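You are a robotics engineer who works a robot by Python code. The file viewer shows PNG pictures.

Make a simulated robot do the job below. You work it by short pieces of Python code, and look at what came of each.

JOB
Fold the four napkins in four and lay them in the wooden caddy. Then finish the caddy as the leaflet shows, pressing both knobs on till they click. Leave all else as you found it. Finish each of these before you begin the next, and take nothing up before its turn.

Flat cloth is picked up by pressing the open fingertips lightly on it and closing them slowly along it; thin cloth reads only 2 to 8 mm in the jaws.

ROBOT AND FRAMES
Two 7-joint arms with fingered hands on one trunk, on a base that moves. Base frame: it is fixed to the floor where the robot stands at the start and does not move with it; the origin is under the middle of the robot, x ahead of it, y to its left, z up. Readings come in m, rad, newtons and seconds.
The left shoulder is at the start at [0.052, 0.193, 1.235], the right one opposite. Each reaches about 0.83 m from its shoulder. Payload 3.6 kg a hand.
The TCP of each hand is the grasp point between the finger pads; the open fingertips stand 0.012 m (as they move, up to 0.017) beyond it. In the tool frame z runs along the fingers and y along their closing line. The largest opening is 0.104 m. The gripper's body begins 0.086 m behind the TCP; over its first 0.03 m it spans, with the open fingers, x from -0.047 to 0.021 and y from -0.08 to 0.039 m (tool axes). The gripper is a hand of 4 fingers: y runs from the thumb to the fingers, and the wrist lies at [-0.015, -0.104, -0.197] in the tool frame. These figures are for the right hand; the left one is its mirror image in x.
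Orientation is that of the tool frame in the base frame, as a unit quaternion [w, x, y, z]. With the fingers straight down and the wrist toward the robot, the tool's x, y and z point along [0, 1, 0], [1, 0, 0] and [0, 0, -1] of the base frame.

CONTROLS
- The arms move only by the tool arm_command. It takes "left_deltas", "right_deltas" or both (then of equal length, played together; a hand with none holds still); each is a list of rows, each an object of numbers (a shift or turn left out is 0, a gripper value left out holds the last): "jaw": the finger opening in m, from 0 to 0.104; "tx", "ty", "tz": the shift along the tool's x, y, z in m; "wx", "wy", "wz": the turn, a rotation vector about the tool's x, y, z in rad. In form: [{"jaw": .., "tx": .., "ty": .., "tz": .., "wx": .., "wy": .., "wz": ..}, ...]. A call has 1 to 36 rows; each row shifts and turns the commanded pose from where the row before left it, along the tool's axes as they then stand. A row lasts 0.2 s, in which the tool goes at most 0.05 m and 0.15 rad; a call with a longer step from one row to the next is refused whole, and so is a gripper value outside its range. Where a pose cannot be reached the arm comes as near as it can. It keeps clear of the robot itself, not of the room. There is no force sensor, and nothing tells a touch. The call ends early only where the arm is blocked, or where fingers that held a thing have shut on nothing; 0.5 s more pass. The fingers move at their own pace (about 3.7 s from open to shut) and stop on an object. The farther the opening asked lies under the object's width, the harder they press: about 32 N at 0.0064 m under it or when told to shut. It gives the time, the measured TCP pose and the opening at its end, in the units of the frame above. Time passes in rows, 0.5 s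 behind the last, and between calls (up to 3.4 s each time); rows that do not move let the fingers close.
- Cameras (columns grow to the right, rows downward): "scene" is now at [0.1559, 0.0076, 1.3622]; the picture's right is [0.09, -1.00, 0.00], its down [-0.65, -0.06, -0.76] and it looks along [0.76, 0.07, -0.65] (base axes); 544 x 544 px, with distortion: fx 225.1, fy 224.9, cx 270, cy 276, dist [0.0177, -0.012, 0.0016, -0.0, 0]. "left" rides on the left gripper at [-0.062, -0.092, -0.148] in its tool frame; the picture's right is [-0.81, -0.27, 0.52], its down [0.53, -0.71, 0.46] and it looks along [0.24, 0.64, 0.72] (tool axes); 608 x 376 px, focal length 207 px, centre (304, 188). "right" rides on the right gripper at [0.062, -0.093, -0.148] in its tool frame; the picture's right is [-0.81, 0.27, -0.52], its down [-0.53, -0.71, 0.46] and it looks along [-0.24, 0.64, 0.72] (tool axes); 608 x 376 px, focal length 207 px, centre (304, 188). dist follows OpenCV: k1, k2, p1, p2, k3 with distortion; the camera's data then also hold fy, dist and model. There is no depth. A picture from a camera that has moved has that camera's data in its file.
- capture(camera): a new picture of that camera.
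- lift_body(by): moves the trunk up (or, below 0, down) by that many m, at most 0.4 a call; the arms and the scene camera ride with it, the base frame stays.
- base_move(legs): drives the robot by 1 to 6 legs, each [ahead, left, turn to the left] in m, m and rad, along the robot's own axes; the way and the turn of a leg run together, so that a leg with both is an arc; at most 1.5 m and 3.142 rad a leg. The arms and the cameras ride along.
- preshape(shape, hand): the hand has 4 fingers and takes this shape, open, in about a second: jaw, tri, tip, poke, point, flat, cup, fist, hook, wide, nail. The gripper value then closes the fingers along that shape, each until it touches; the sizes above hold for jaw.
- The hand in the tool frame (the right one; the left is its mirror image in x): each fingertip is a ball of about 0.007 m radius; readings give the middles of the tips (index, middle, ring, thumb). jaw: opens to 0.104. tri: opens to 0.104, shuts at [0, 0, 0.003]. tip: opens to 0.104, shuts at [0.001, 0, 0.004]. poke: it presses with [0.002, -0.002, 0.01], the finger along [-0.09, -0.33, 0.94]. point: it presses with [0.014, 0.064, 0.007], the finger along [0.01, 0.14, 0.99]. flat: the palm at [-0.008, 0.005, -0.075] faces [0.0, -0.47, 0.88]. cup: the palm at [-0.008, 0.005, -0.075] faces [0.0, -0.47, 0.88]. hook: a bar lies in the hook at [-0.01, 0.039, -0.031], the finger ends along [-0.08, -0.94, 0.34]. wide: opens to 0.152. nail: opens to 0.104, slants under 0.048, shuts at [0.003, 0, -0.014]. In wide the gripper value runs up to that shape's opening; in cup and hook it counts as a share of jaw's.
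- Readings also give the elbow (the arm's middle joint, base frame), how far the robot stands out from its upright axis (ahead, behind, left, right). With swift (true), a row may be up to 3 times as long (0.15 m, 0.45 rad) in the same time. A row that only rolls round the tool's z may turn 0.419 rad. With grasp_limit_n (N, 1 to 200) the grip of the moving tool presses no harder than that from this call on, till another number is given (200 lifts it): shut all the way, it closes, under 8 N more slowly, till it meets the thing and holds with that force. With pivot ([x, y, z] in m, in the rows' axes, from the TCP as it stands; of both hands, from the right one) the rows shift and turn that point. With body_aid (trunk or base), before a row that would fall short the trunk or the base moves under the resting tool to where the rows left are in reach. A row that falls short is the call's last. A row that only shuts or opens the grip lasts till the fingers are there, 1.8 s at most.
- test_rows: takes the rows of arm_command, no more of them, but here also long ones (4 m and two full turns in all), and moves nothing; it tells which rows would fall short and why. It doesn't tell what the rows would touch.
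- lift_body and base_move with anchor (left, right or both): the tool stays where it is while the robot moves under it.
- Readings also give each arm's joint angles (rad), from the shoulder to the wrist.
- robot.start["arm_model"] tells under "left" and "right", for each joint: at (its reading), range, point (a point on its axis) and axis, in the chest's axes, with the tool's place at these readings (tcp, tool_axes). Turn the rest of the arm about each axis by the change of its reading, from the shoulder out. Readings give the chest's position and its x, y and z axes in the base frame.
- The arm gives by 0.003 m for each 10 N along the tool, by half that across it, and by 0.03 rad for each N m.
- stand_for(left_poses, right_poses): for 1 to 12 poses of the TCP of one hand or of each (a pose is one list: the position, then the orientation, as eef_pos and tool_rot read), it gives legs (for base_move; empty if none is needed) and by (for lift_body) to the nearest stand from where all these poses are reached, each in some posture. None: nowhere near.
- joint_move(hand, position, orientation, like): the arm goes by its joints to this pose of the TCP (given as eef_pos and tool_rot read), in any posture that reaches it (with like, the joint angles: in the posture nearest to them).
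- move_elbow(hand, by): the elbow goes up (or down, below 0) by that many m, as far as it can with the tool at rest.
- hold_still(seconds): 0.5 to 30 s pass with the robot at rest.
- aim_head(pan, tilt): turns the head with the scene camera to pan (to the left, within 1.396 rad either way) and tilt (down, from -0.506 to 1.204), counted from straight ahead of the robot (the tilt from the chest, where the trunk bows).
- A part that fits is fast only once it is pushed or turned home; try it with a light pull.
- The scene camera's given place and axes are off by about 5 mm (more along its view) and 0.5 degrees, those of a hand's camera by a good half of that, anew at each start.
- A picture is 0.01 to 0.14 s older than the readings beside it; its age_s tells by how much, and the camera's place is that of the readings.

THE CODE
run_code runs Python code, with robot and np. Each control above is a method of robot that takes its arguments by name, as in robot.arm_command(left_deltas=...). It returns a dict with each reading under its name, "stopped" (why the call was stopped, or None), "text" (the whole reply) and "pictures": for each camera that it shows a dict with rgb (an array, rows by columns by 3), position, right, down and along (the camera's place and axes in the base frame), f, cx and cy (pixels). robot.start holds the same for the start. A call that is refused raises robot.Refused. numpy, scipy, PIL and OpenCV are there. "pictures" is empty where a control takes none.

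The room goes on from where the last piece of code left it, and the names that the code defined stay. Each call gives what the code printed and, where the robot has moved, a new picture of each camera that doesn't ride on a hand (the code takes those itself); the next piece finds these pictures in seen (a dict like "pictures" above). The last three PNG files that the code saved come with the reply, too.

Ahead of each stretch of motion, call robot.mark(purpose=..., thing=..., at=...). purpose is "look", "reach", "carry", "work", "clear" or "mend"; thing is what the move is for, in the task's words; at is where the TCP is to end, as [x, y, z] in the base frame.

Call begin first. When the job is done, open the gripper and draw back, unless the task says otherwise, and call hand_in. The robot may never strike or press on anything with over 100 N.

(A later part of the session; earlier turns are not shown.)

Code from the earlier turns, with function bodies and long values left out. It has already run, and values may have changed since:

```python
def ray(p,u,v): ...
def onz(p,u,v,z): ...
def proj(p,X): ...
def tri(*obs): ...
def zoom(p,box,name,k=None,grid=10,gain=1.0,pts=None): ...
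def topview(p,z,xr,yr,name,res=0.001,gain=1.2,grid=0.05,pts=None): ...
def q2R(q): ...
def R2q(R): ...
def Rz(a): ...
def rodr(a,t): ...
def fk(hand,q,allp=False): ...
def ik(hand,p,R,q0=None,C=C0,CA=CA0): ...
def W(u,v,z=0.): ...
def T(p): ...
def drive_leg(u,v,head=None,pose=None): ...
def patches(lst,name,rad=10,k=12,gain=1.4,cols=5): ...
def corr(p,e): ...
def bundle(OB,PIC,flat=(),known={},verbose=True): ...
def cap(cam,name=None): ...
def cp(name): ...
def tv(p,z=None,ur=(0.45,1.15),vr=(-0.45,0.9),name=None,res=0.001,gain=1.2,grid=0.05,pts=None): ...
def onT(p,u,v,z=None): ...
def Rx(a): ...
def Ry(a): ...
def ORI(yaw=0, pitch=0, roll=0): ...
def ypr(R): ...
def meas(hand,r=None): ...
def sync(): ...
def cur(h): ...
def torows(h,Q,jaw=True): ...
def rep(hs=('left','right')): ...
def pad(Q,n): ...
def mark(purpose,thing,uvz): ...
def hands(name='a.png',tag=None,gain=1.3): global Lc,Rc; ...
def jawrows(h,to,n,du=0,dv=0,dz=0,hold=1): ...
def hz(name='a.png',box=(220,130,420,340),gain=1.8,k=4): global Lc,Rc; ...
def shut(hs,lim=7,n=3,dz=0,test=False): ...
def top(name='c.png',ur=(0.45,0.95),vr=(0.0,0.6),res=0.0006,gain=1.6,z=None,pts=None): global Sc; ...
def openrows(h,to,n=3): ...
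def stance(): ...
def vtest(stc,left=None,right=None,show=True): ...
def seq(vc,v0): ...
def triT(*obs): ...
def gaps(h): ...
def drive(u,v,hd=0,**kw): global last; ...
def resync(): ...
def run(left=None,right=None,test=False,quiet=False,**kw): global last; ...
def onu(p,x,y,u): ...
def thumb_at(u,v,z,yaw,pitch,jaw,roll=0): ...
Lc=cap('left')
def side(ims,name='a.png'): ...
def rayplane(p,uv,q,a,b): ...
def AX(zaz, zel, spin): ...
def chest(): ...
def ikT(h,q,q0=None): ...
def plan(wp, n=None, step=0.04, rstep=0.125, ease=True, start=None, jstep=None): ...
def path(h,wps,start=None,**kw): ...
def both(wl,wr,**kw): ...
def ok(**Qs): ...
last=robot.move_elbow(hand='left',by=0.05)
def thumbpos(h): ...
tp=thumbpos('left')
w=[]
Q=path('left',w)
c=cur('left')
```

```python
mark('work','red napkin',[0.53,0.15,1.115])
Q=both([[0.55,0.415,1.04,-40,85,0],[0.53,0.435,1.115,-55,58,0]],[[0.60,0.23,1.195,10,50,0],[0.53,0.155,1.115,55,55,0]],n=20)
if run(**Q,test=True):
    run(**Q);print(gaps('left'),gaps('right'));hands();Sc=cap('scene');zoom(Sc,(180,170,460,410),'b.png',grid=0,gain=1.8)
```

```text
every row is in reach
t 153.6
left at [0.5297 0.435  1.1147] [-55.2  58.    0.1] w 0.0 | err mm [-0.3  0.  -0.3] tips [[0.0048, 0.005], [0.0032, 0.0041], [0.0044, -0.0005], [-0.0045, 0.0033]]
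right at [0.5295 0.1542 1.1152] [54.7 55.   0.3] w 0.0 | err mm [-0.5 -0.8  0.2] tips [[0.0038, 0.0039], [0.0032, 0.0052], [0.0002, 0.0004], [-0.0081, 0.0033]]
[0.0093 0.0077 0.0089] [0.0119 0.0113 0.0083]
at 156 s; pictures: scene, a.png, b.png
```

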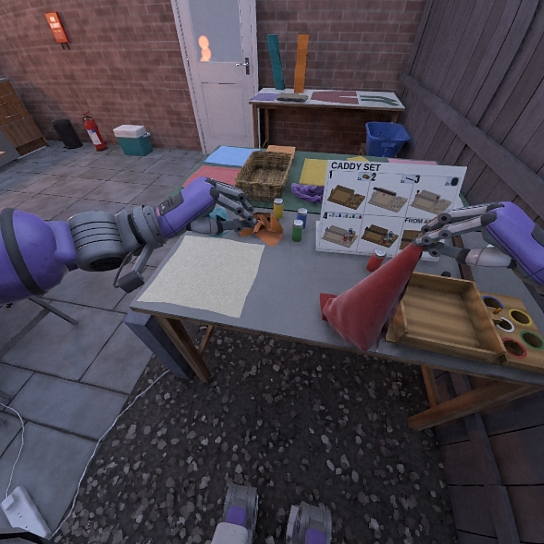

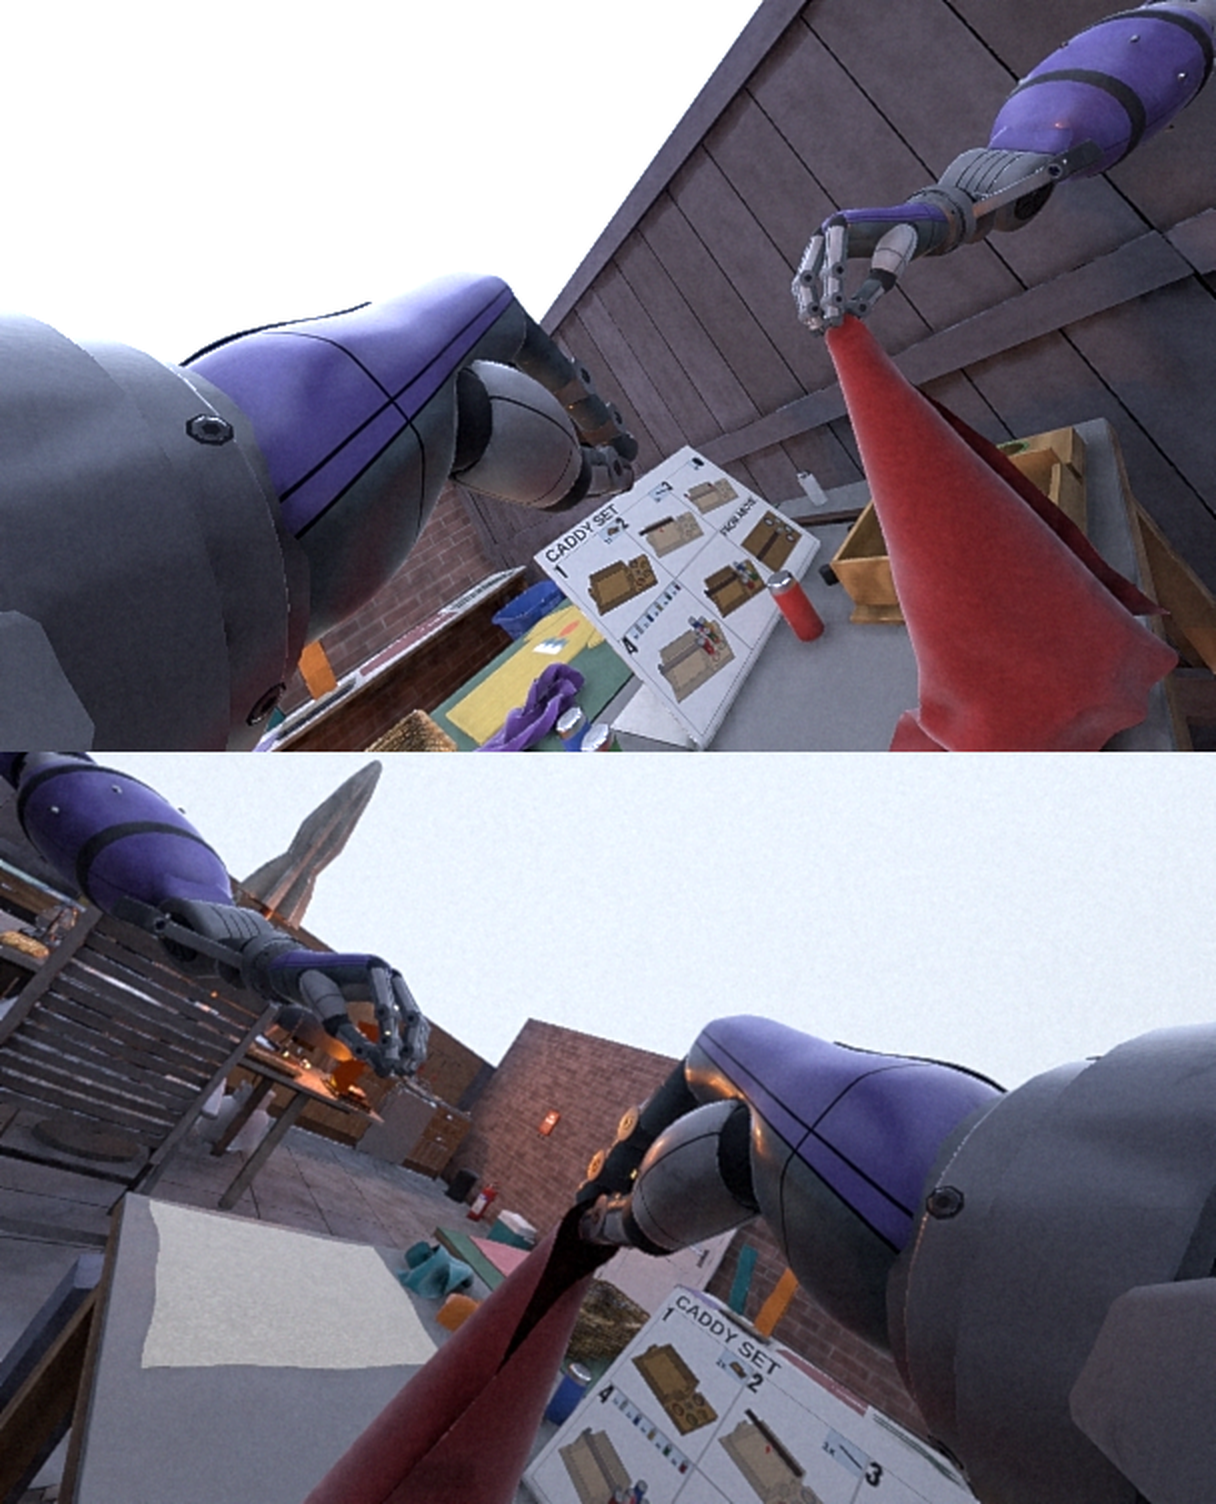

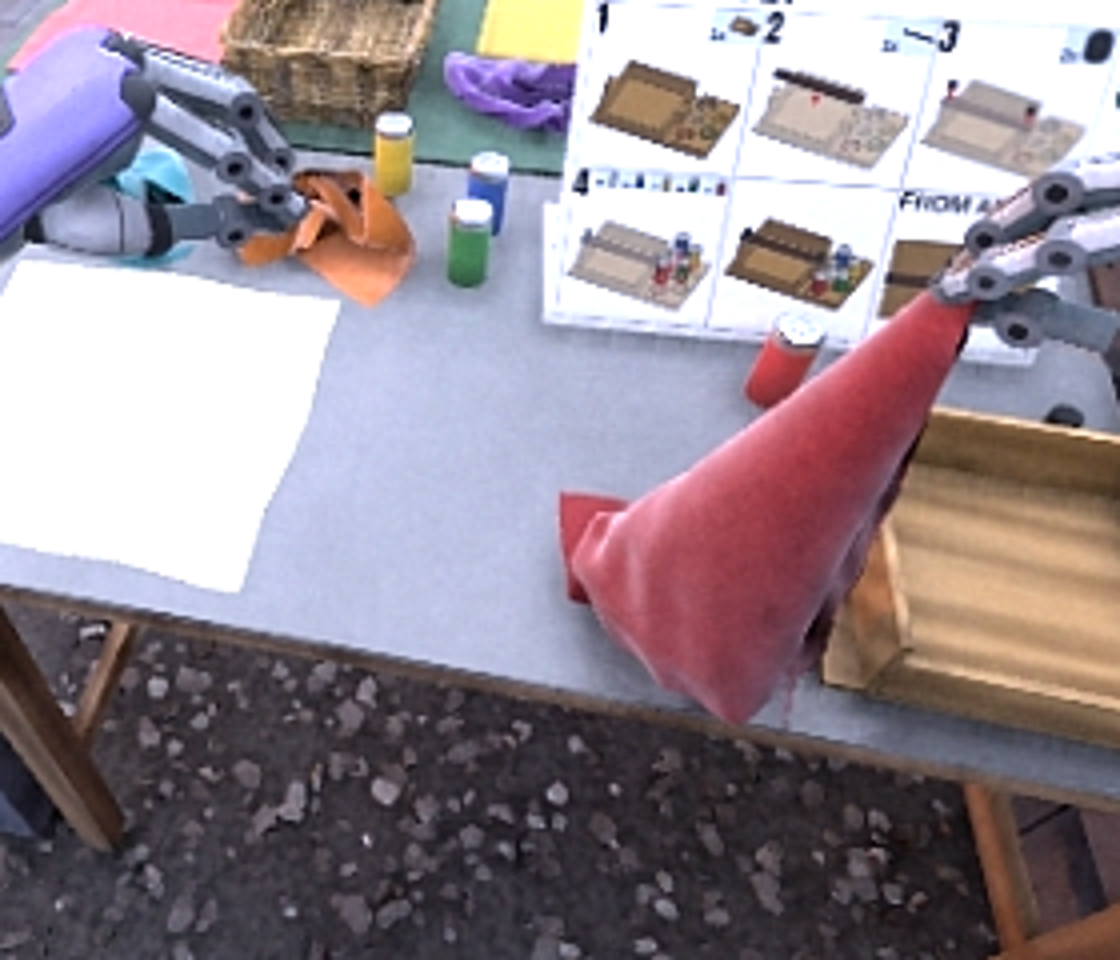

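```python
Lprev=Lc
print(triT((Lc,588,328),(Sc,364,351)),triT((Lc,585,307),(Sc,377,352)))
mark('mend','red napkin',[0.44,0.30,0.86])
Q=path('left',[[0.48,0.38,0.97,-45,55,0,0.06],[0.43,0.31,0.86,-35,55,0,0.06]])
if run(left=Q,test=True):
    run(left=Q);print(last['left_joint angles']);hands();zoom(Lc,(260,60,560,360),'b.png',gain=2.2,grid=20)
```

```text
(array([0.4813, 0.1545, 0.8108]), [0.0011, 0.0011]) (array([0.4767, 0.1295, 0.8236]), [0.0027, 0.0027])
every row is in reach
t 158.6
left at [0.4298 0.3091 0.8589] [-35.2  54.9   0.1] w 0.0583 | err mm [-0.2 -0.9 -1.1] tips [[0.0372, 0.0039], [0.0375, 0.0042], [0.0382, 0.0], [-0.0389, 0.003]]
[0.88, 0.812, -1.717, 1.99, 1.655, 0.969, -1.047]
at 159 s; pictures: scene, a.png, b.png
```

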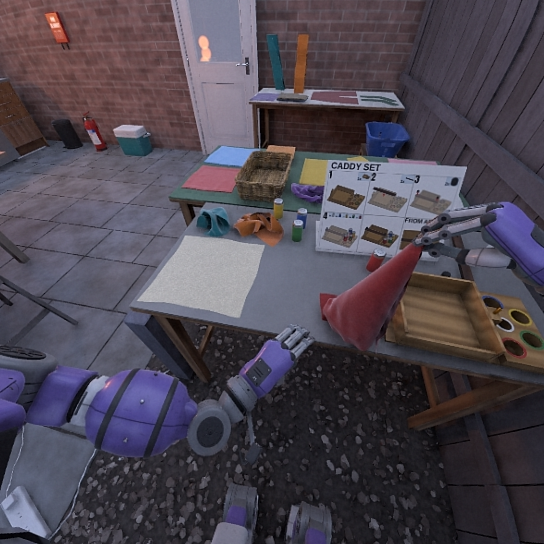

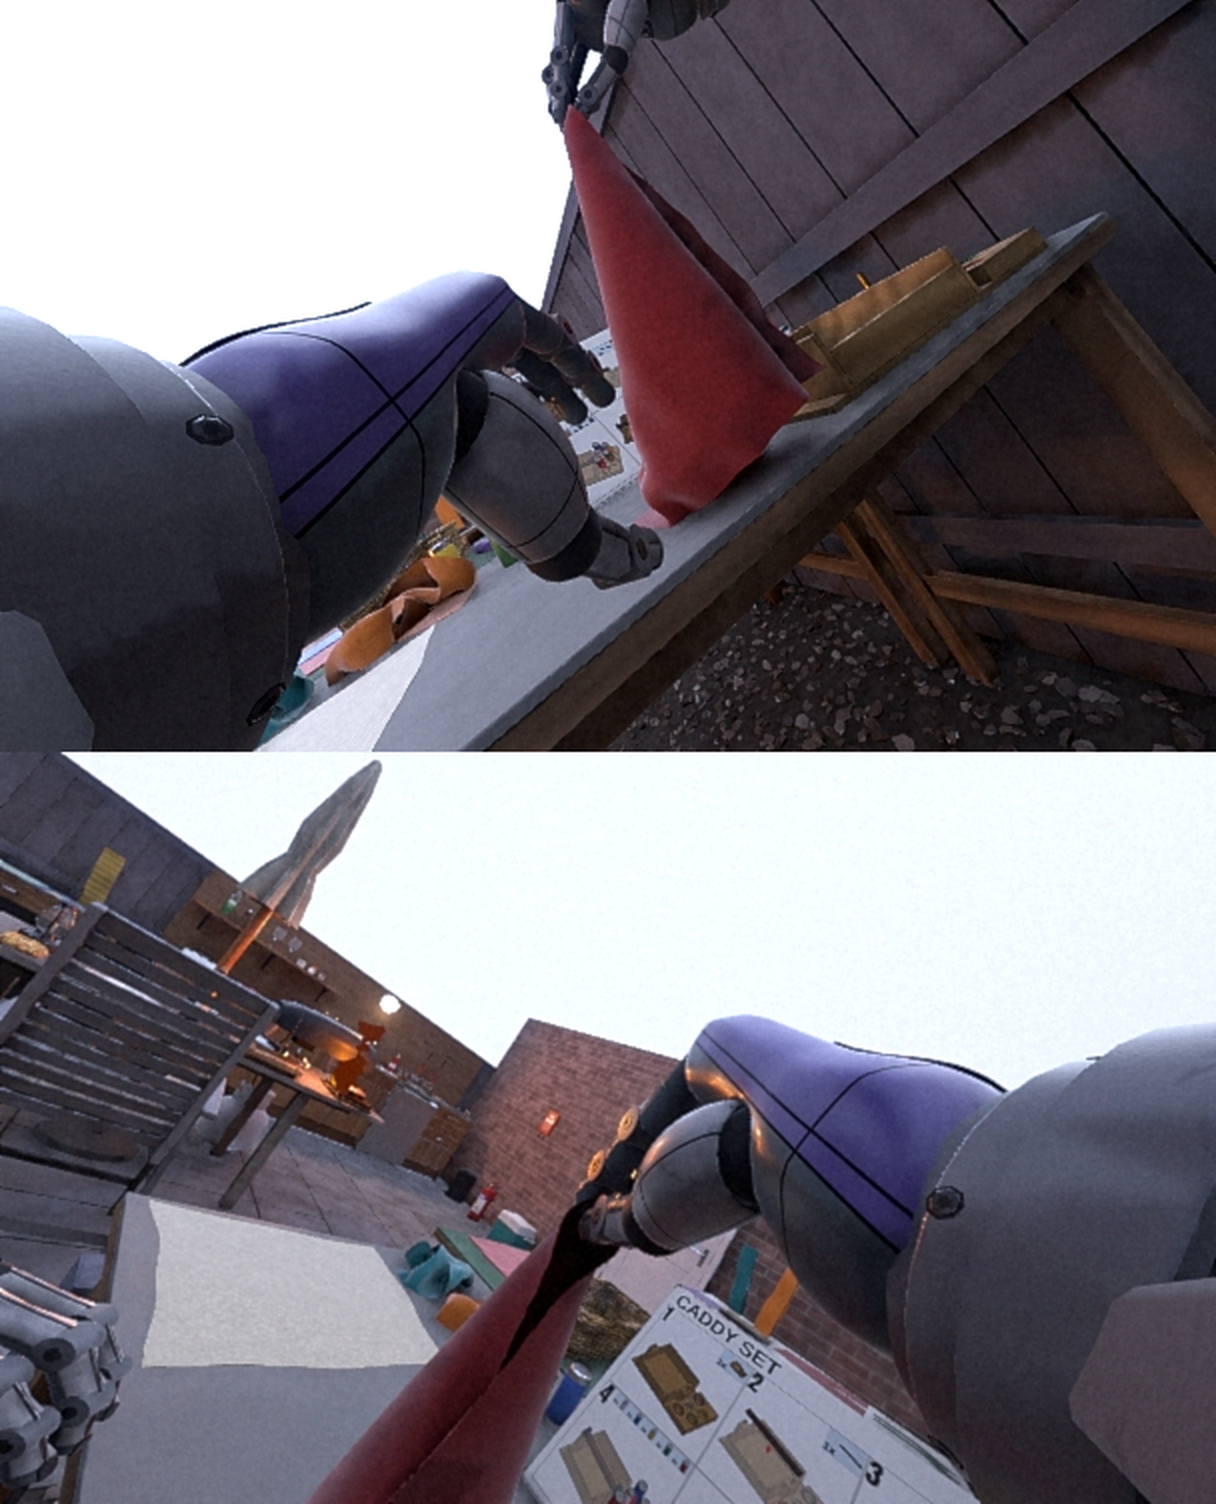

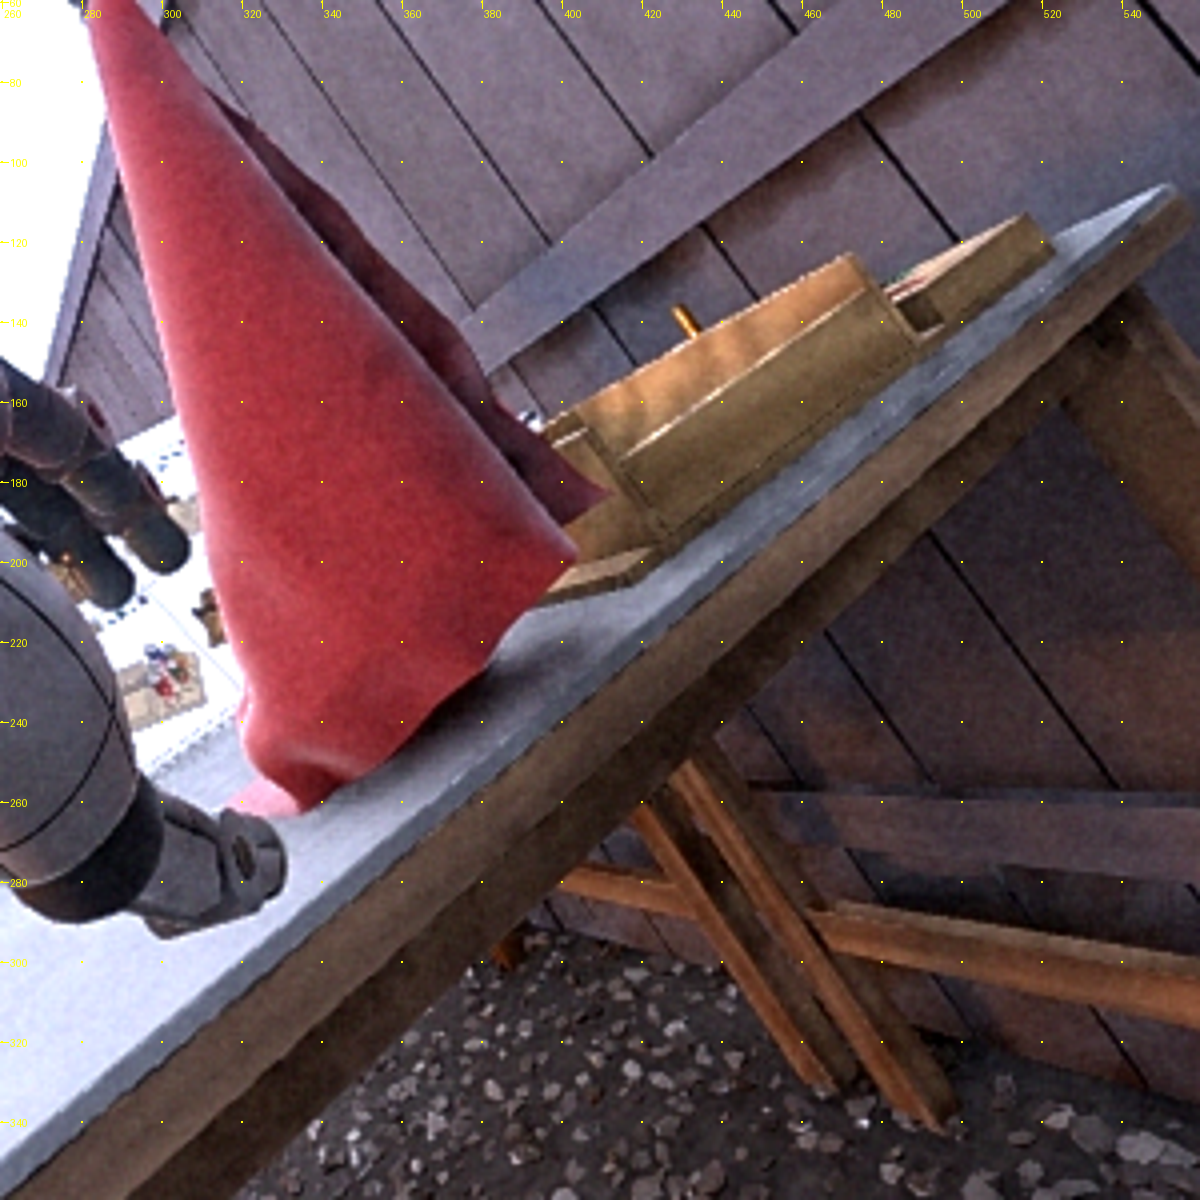

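```python
Sc=cap('scene')
zoom(Sc,(350,310,400,360),'a.png',gain=2.2,k=20);zoom(Lprev,(520,240,608,350),'b.png',gain=2.5)
print('tip',triT((Lprev,585,307),(Lc,412.5,182.5)),'bulge',triT((Lprev,588.5,328),(Lc,404,199)))
for el in (-45,-35,-25):
    o=AX(0,el,-90)
    Q=path('left',[[0.43,0.17,0.88,*o,0.03],[0.45,0.128,0.87],[0.495,0.125,0.845]]);print(el,len(Q),end=' ');run(left=Q,test=True)
```

```text
tip (array([0.4721, 0.1379, 0.8288]), [0.0008, 0.0008]) bulge (array([0.4776, 0.1608, 0.8167]), [0.0013, 0.0013])
-45 16 left hand would fall short: row 11, 12, 13, 14 (row 11: joint 5 at its end (1 is at the shoulder); short by 0.018 m and 0.07 rad; another posture of the arm reaches the last pose; with body_aid the robot looks for a place from which the rows are in reach)
-35 16 every row is in reach
-25 17 every row is in reach
at 159 s; pictures: scene, a.png, b.png
```

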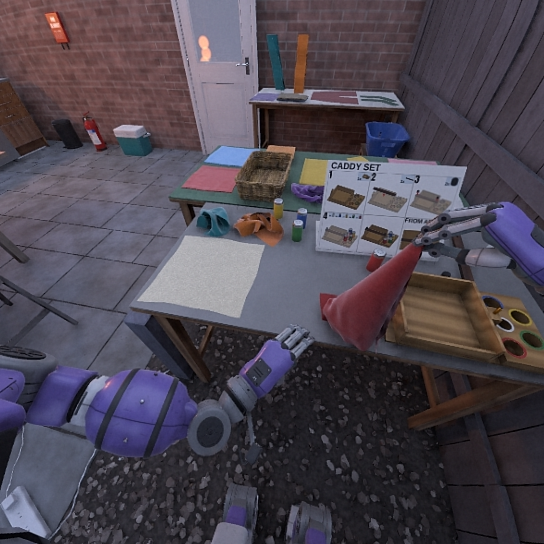

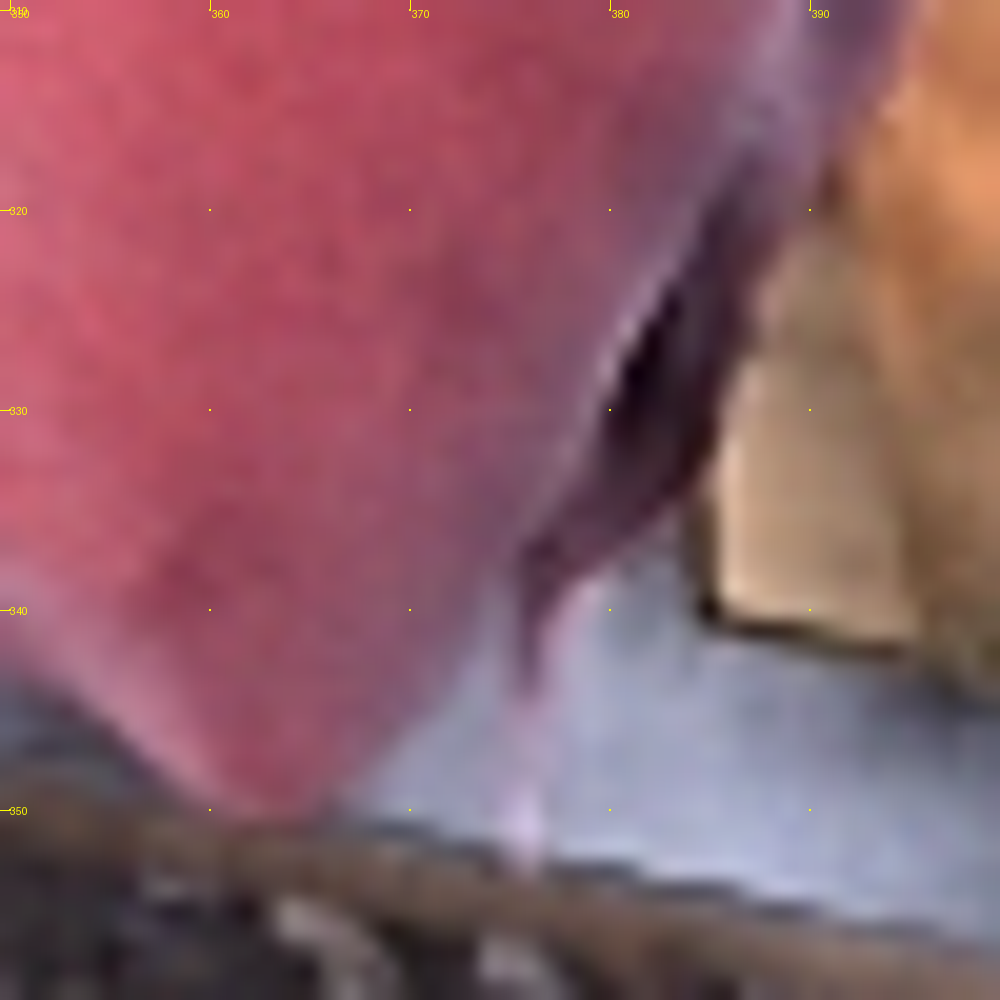

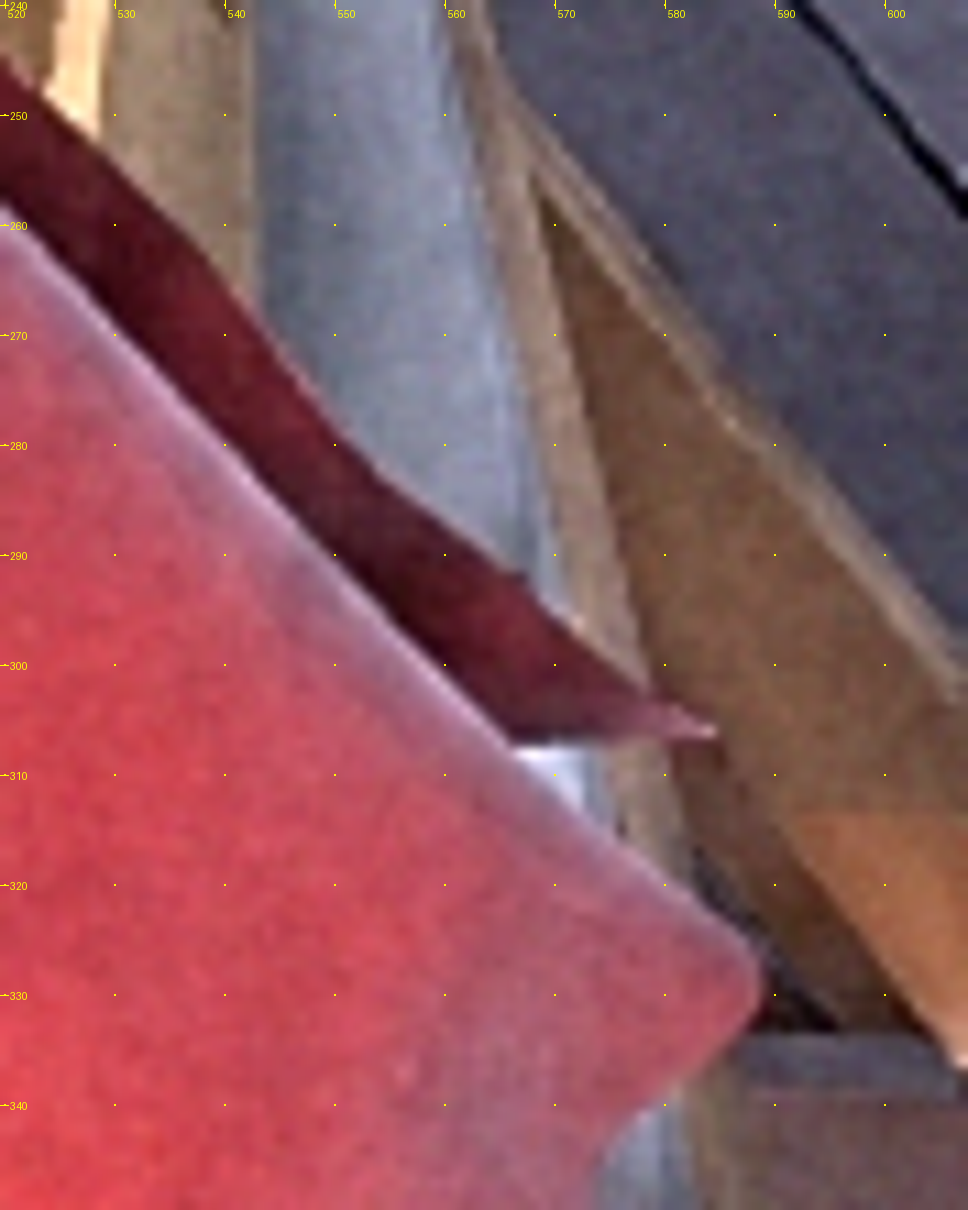

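```python
print('rim',rayplane(Sc,(375.7,338),Lc,(412.5,182.5),(399,191)),'lip',rayplane(Lc,(381,153),Lprev,(585,306),(550,279)))
o=AX(-10,-30,-90)
mark('reach','red napkin',[0.49,0.13,0.842])
Q=path('left',[[0.425,0.19,0.875,*o,0.03],[0.445,0.137,0.865]]);Lprev=Lc
run(left=Q);hands();zoom(Lc,(240,120,440,320),'b.png',gain=2.5,grid=10)
```

```text
rim [0.5168 0.1273 0.8226] lip [0.4912 0.1353 0.886 ]
t 162.2
left at [0.4451 0.1365 0.8646] [-99.7  -0.1  59.9] w 0.0299 | err mm [ 0.1 -0.5 -0.4] tips [[0.0227, 0.0041], [0.0225, 0.0041], [0.0228, -0.0006], [-0.0228, 0.0033]]
at 162 s; pictures: scene, a.png, b.png
```

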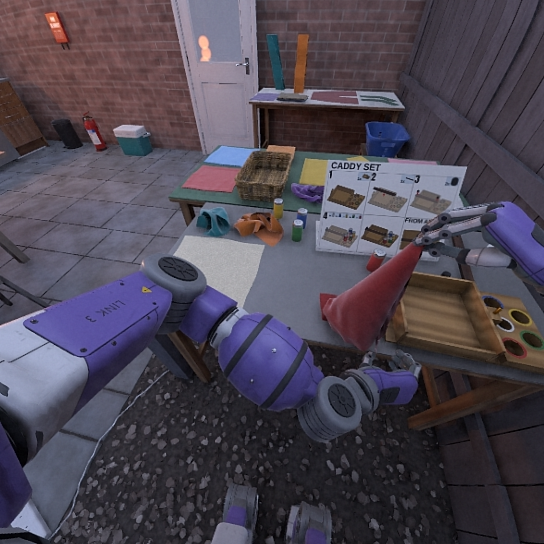

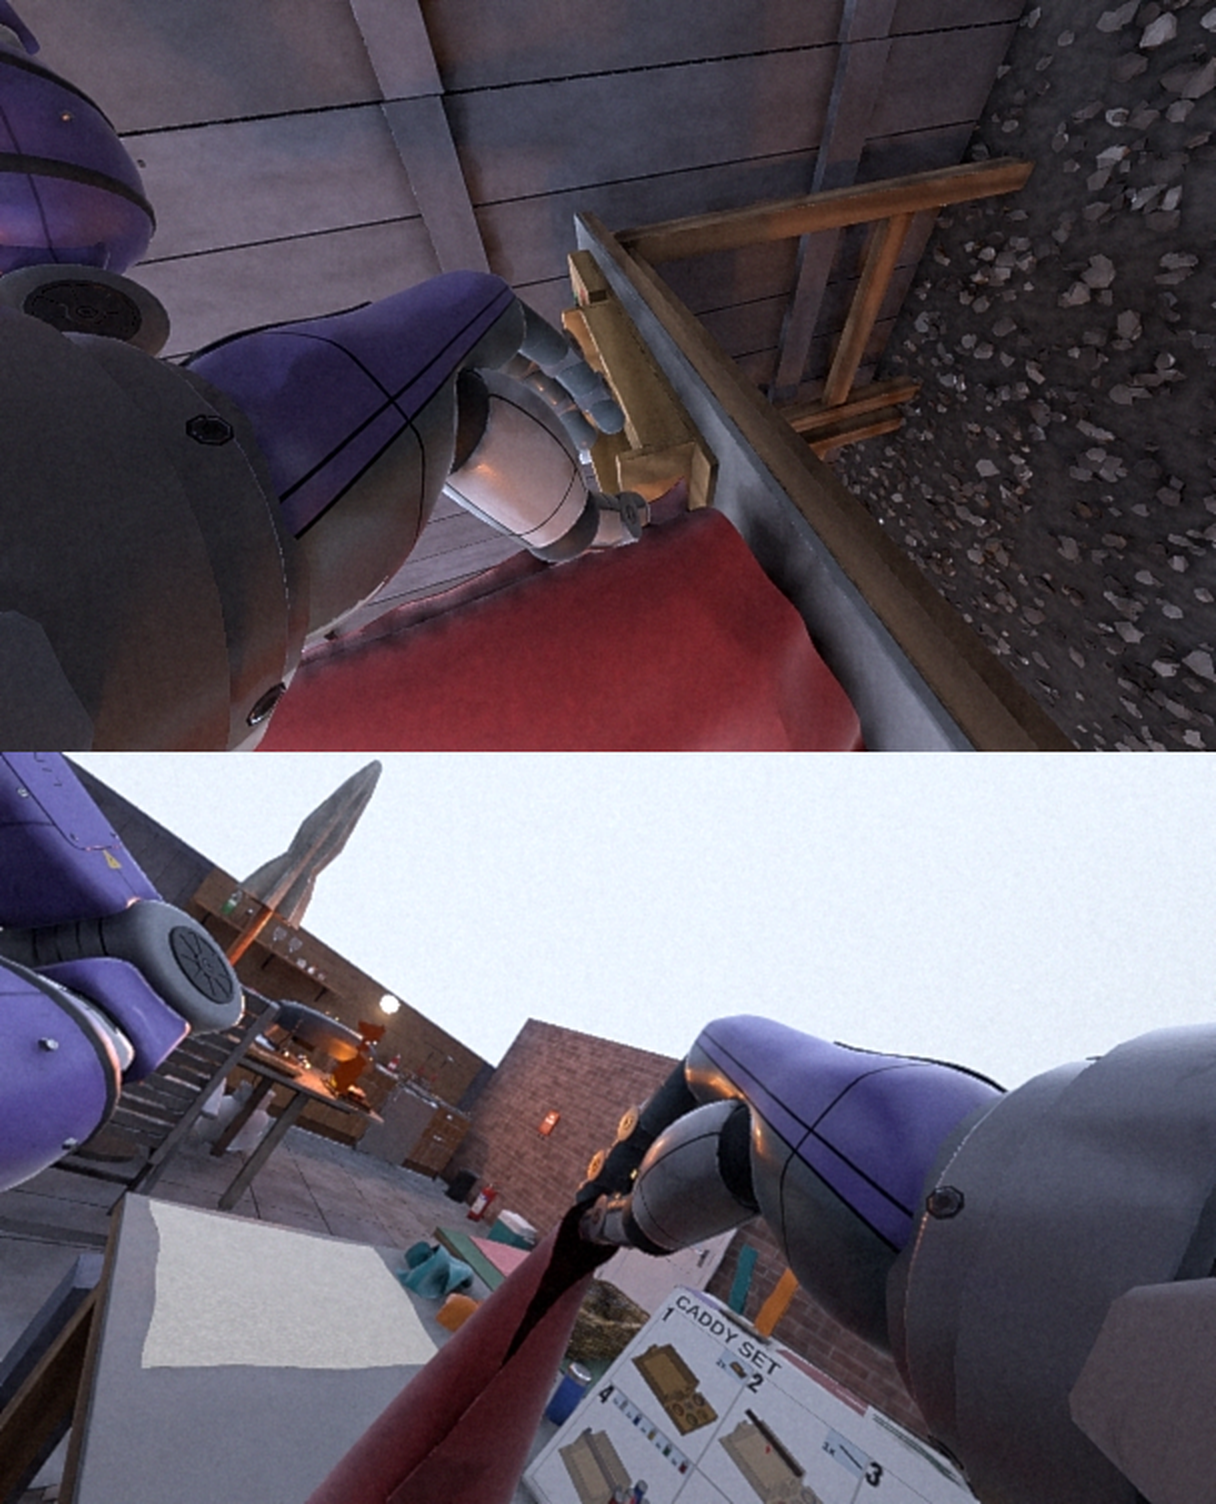

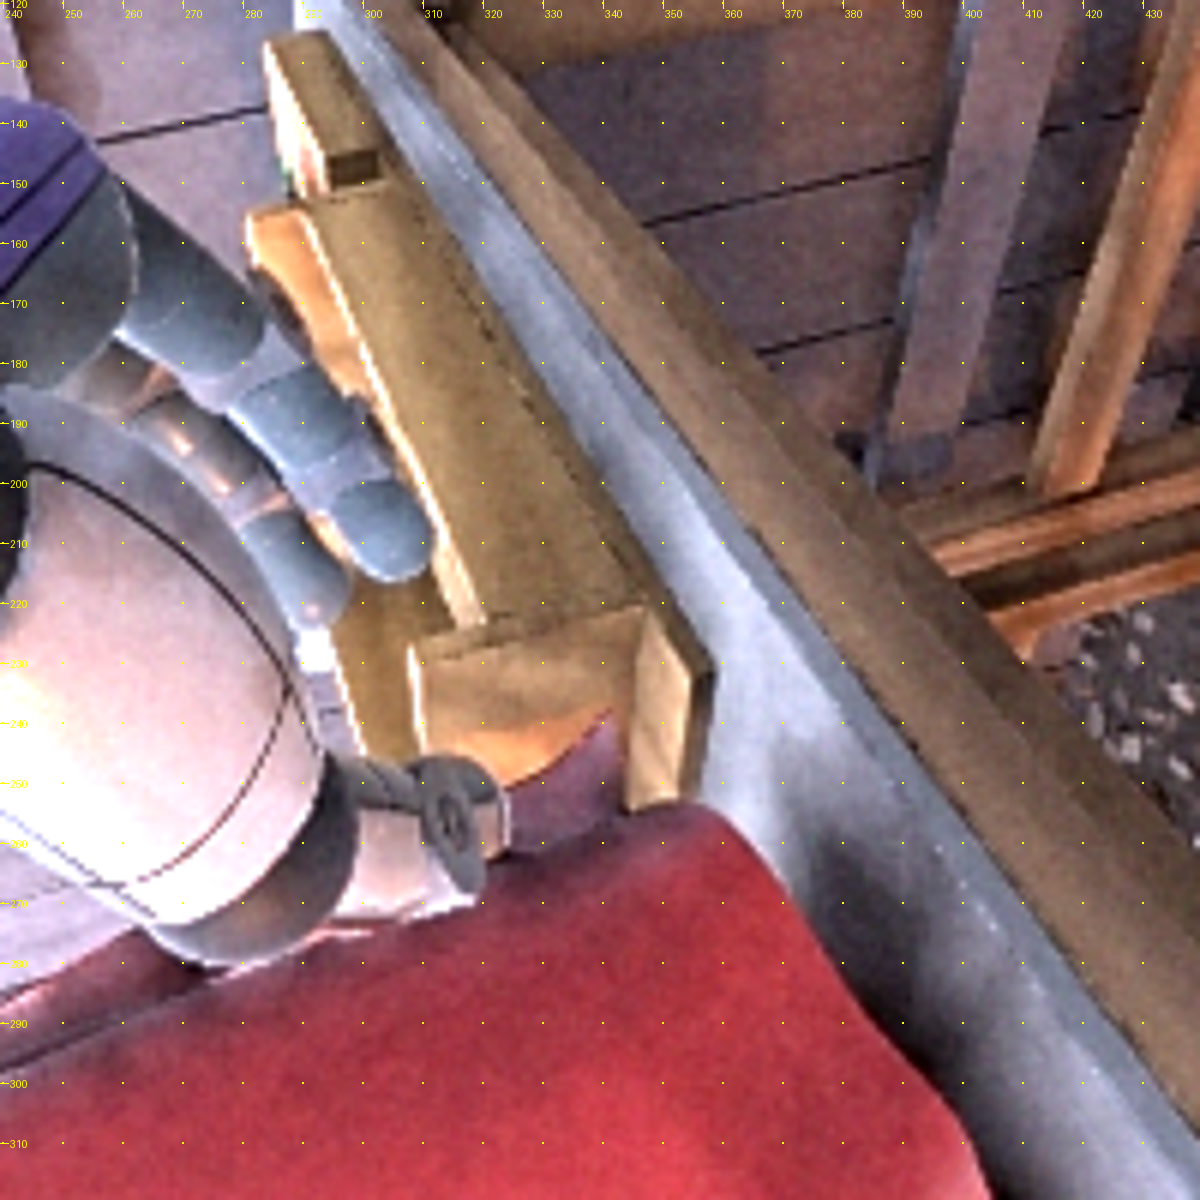

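```python
print(triT((Lprev,412.5,182.5),(Lc,342,237.5),(Sc,375.7,353)))
run(left=path('left',[[0.468,0.131,0.853],[0.494,0.126,0.841]],n=6));Lc=cap('left');a=zoom(Lc,(260,170,380,290),None,gain=2.5,grid=0,k=7)
shut(('left',),7,n=2);print(gaps('left'));Lc=cap('left');side([a,zoom(Lc,(260,170,380,290),None,gain=2.5,grid=0,k=7)])
```

```text
(array([0.4747, 0.1346, 0.8286]), [0.0002, 0.0013, 0.0013])
t 163.6
left at [0.4943 0.1252 0.8408] [-99.8   0.1  59.9] w 0.0299 | err mm [ 0.3 -0.8 -0.2] tips [[0.0227, 0.0041], [0.0225, 0.0041], [0.0228, -0.0006], [-0.0228, 0.0033]]
t 166.7
left at [0.4941 0.1254 0.8409] [-99.8   0.1  59.9] w 0.0 | err mm [ 0.1 -0.6 -0.1] tips [[0.0015, 0.0039], [0.0011, 0.0048], [0.0, -0.0006], [-0.0089, 0.0039]]
[0.0104 0.01   0.0089]
at 167 s; pictures: scene, a.png
```

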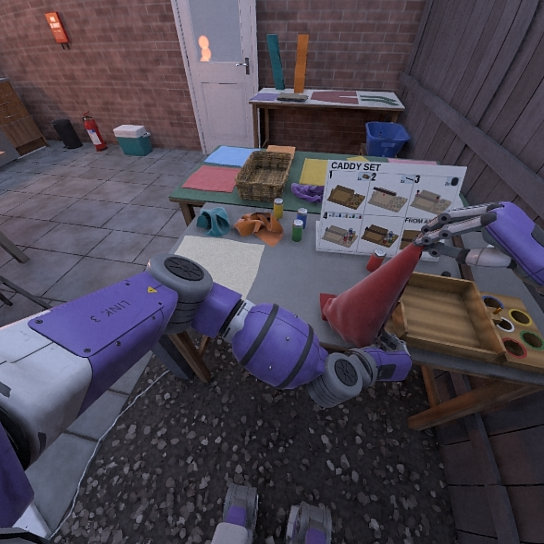

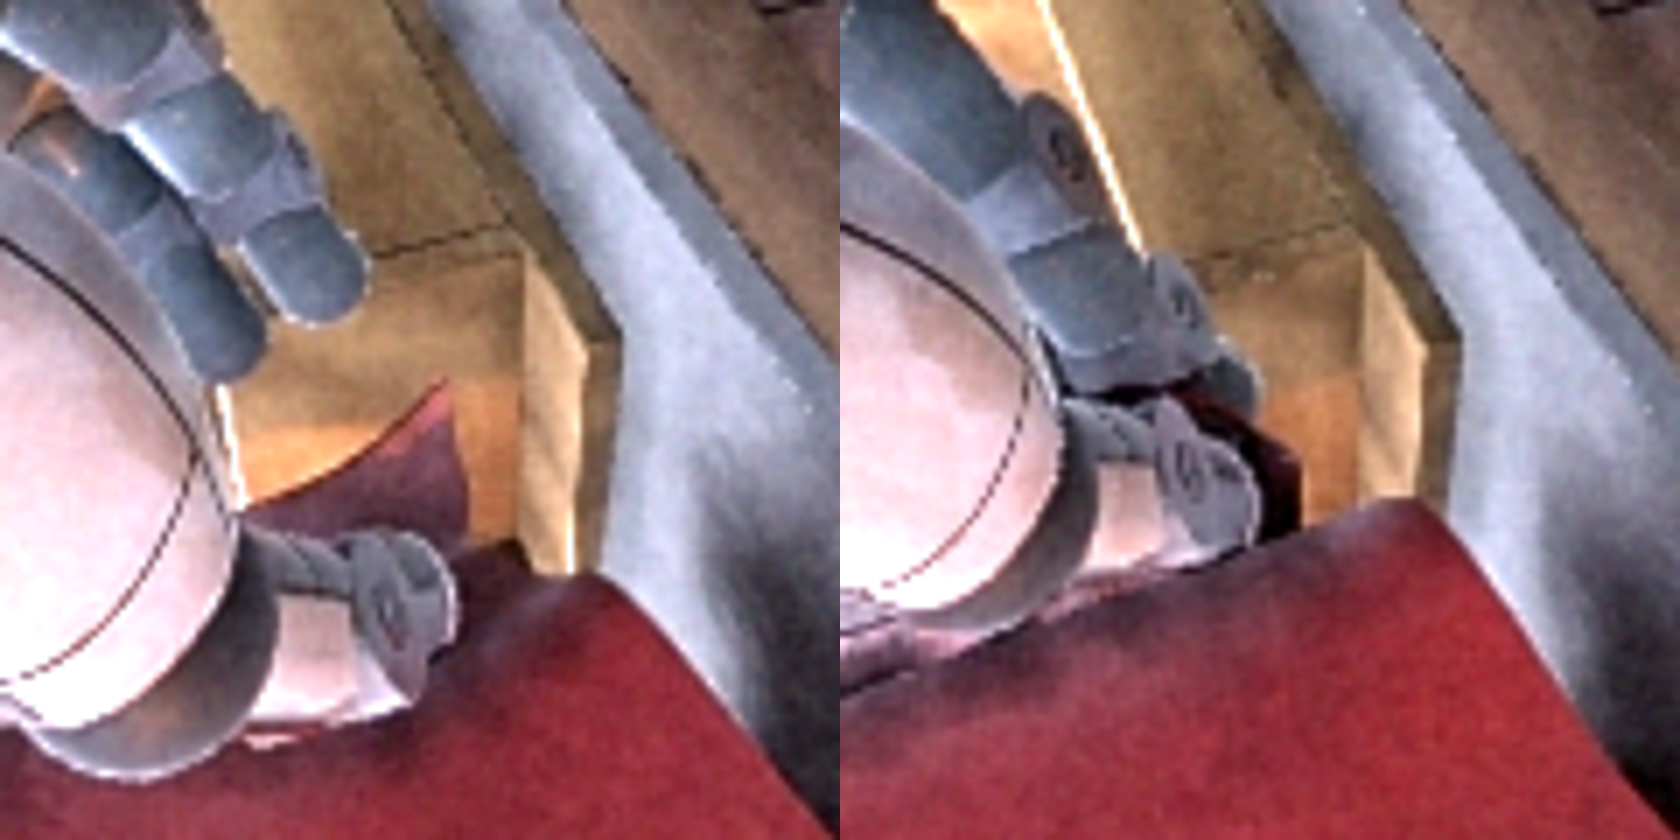

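```python
mark('work','red napkin',[0.755,0.42,1.115])
Q=both([[0.475,0.16,0.89,-95,5,45],[0.48,0.29,0.97,-85,18,20],[0.485,0.43,1.11,-72,25,0]],[[0.58,0.19,1.125,48,52,0],[0.67,0.30,1.135,38,48,0],[0.755,0.42,1.115,28,45,0]],n=20)
if run(**Q,test=True):
    run(**Q);print(gaps('left'),gaps('right'));hands();Sc=cap('scene');zoom(Sc,(160,150,440,390),'b.png',grid=0,gain=1.8)
```

```text
left hand would fall short: row 3, 4, 5, 6 (row 3: joint 5 at its end (1 is at the shoulder); short by 0.007 m and 0.035 rad; another posture of the arm reaches the last pose; with body_aid the robot looks for a place from which the rows are in reach)
at 167 s; pictures: scene
```

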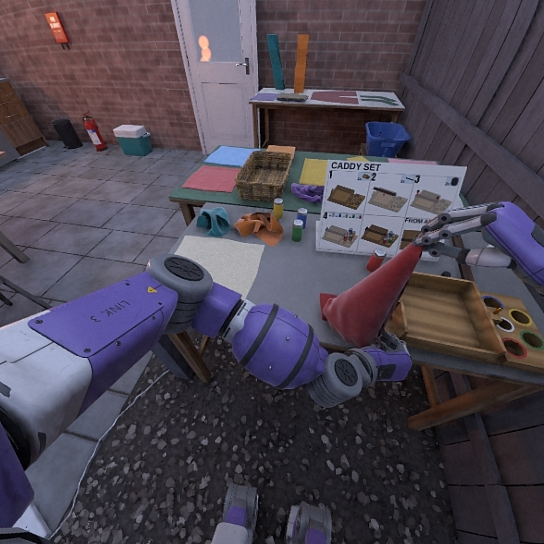

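```python
print(last['left_joint angles'])
wr=[[0.58,0.19,1.125,48,52,0],[0.67,0.30,1.135,38,48,0],[0.755,0.42,1.115,28,45,0]]
tail=[[0.487,0.30,0.95,-65,15,0,0],[0.49,0.17,0.82,-60,10,0,0]]
for o1,o2,o3 in (((-90,25,50),(-75,40,25),(-70,35,0)),((-85,35,45),(-70,50,20),(-65,45,0)),((-95,15,55),(-85,30,40),(-70,30,10)),((-80,30,35),(-65,45,10),(-60,30,0))):
    Q=both([[0.475,0.16,0.89,*o1],[0.48,0.29,0.97,*o2],[0.485,0.43,1.11,*o3]],wr,n=20)
    Q2=np.vstack([Q['left'],path('left',tail,start=Q['left'][-1])])
    print(o1,o2,o3,len(Q['left']),ok(**Q),end=' ');run(left=Q2,test=True)
```

```text
[1.452, 0.155, -2.009, 1.723, 2.759, 0.838, -2.663]
(-90, 25, 50) (-75, 40, 25) (-70, 35, 0) 20 True every row is in reach
(-85, 35, 45) (-70, 50, 20) (-65, 45, 0) 20 True every row is in reach
(-95, 15, 55) (-85, 30, 40) (-70, 30, 10) 20 True every row is in reach
(-80, 30, 35) (-65, 45, 10) (-60, 30, 0) 20 True every row is in reach
at 167 s; pictures: scene
```

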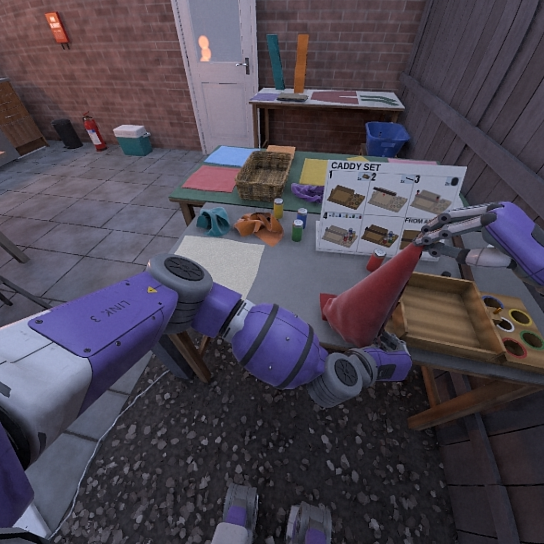

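```python
Q=both([[0.475,0.16,0.89,-90,25,50],[0.48,0.29,0.97,-75,40,25],[0.485,0.43,1.11,-70,35,0]],wr,n=20)
run(**Q);print(gaps('left'),gaps('right'),last['left_joint angles']);hands();Sc=cap('scene');zoom(Sc,(160,150,440,390),'b.png',grid=0,gain=1.8)
```

```text
t 171.2
left at [0.4864 0.4297 1.1094] [-70.   34.9  -0.1] w 0.0 | err mm [ 1.4 -0.3 -0.6] tips [[0.0015, 0.0039], [0.0011, 0.0048], [0.0004, 0.0005], [-0.0087, 0.0042]]
right at [0.754  0.4203 1.1142] [28.1 45.   0.3] w 0.0 | err mm [-1.   0.3 -0.8] tips [[0.0038, 0.0039], [0.0015, 0.0047], [0.0002, 0.0004], [-0.0081, 0.0033]]
[0.0102 0.0098 0.0091] [0.0119 0.0096 0.0083] [1.824, 1.391, -1.506, 2.142, 2.52, -0.539, -1.084]
at 173 s; pictures: scene, a.png, b.png
```

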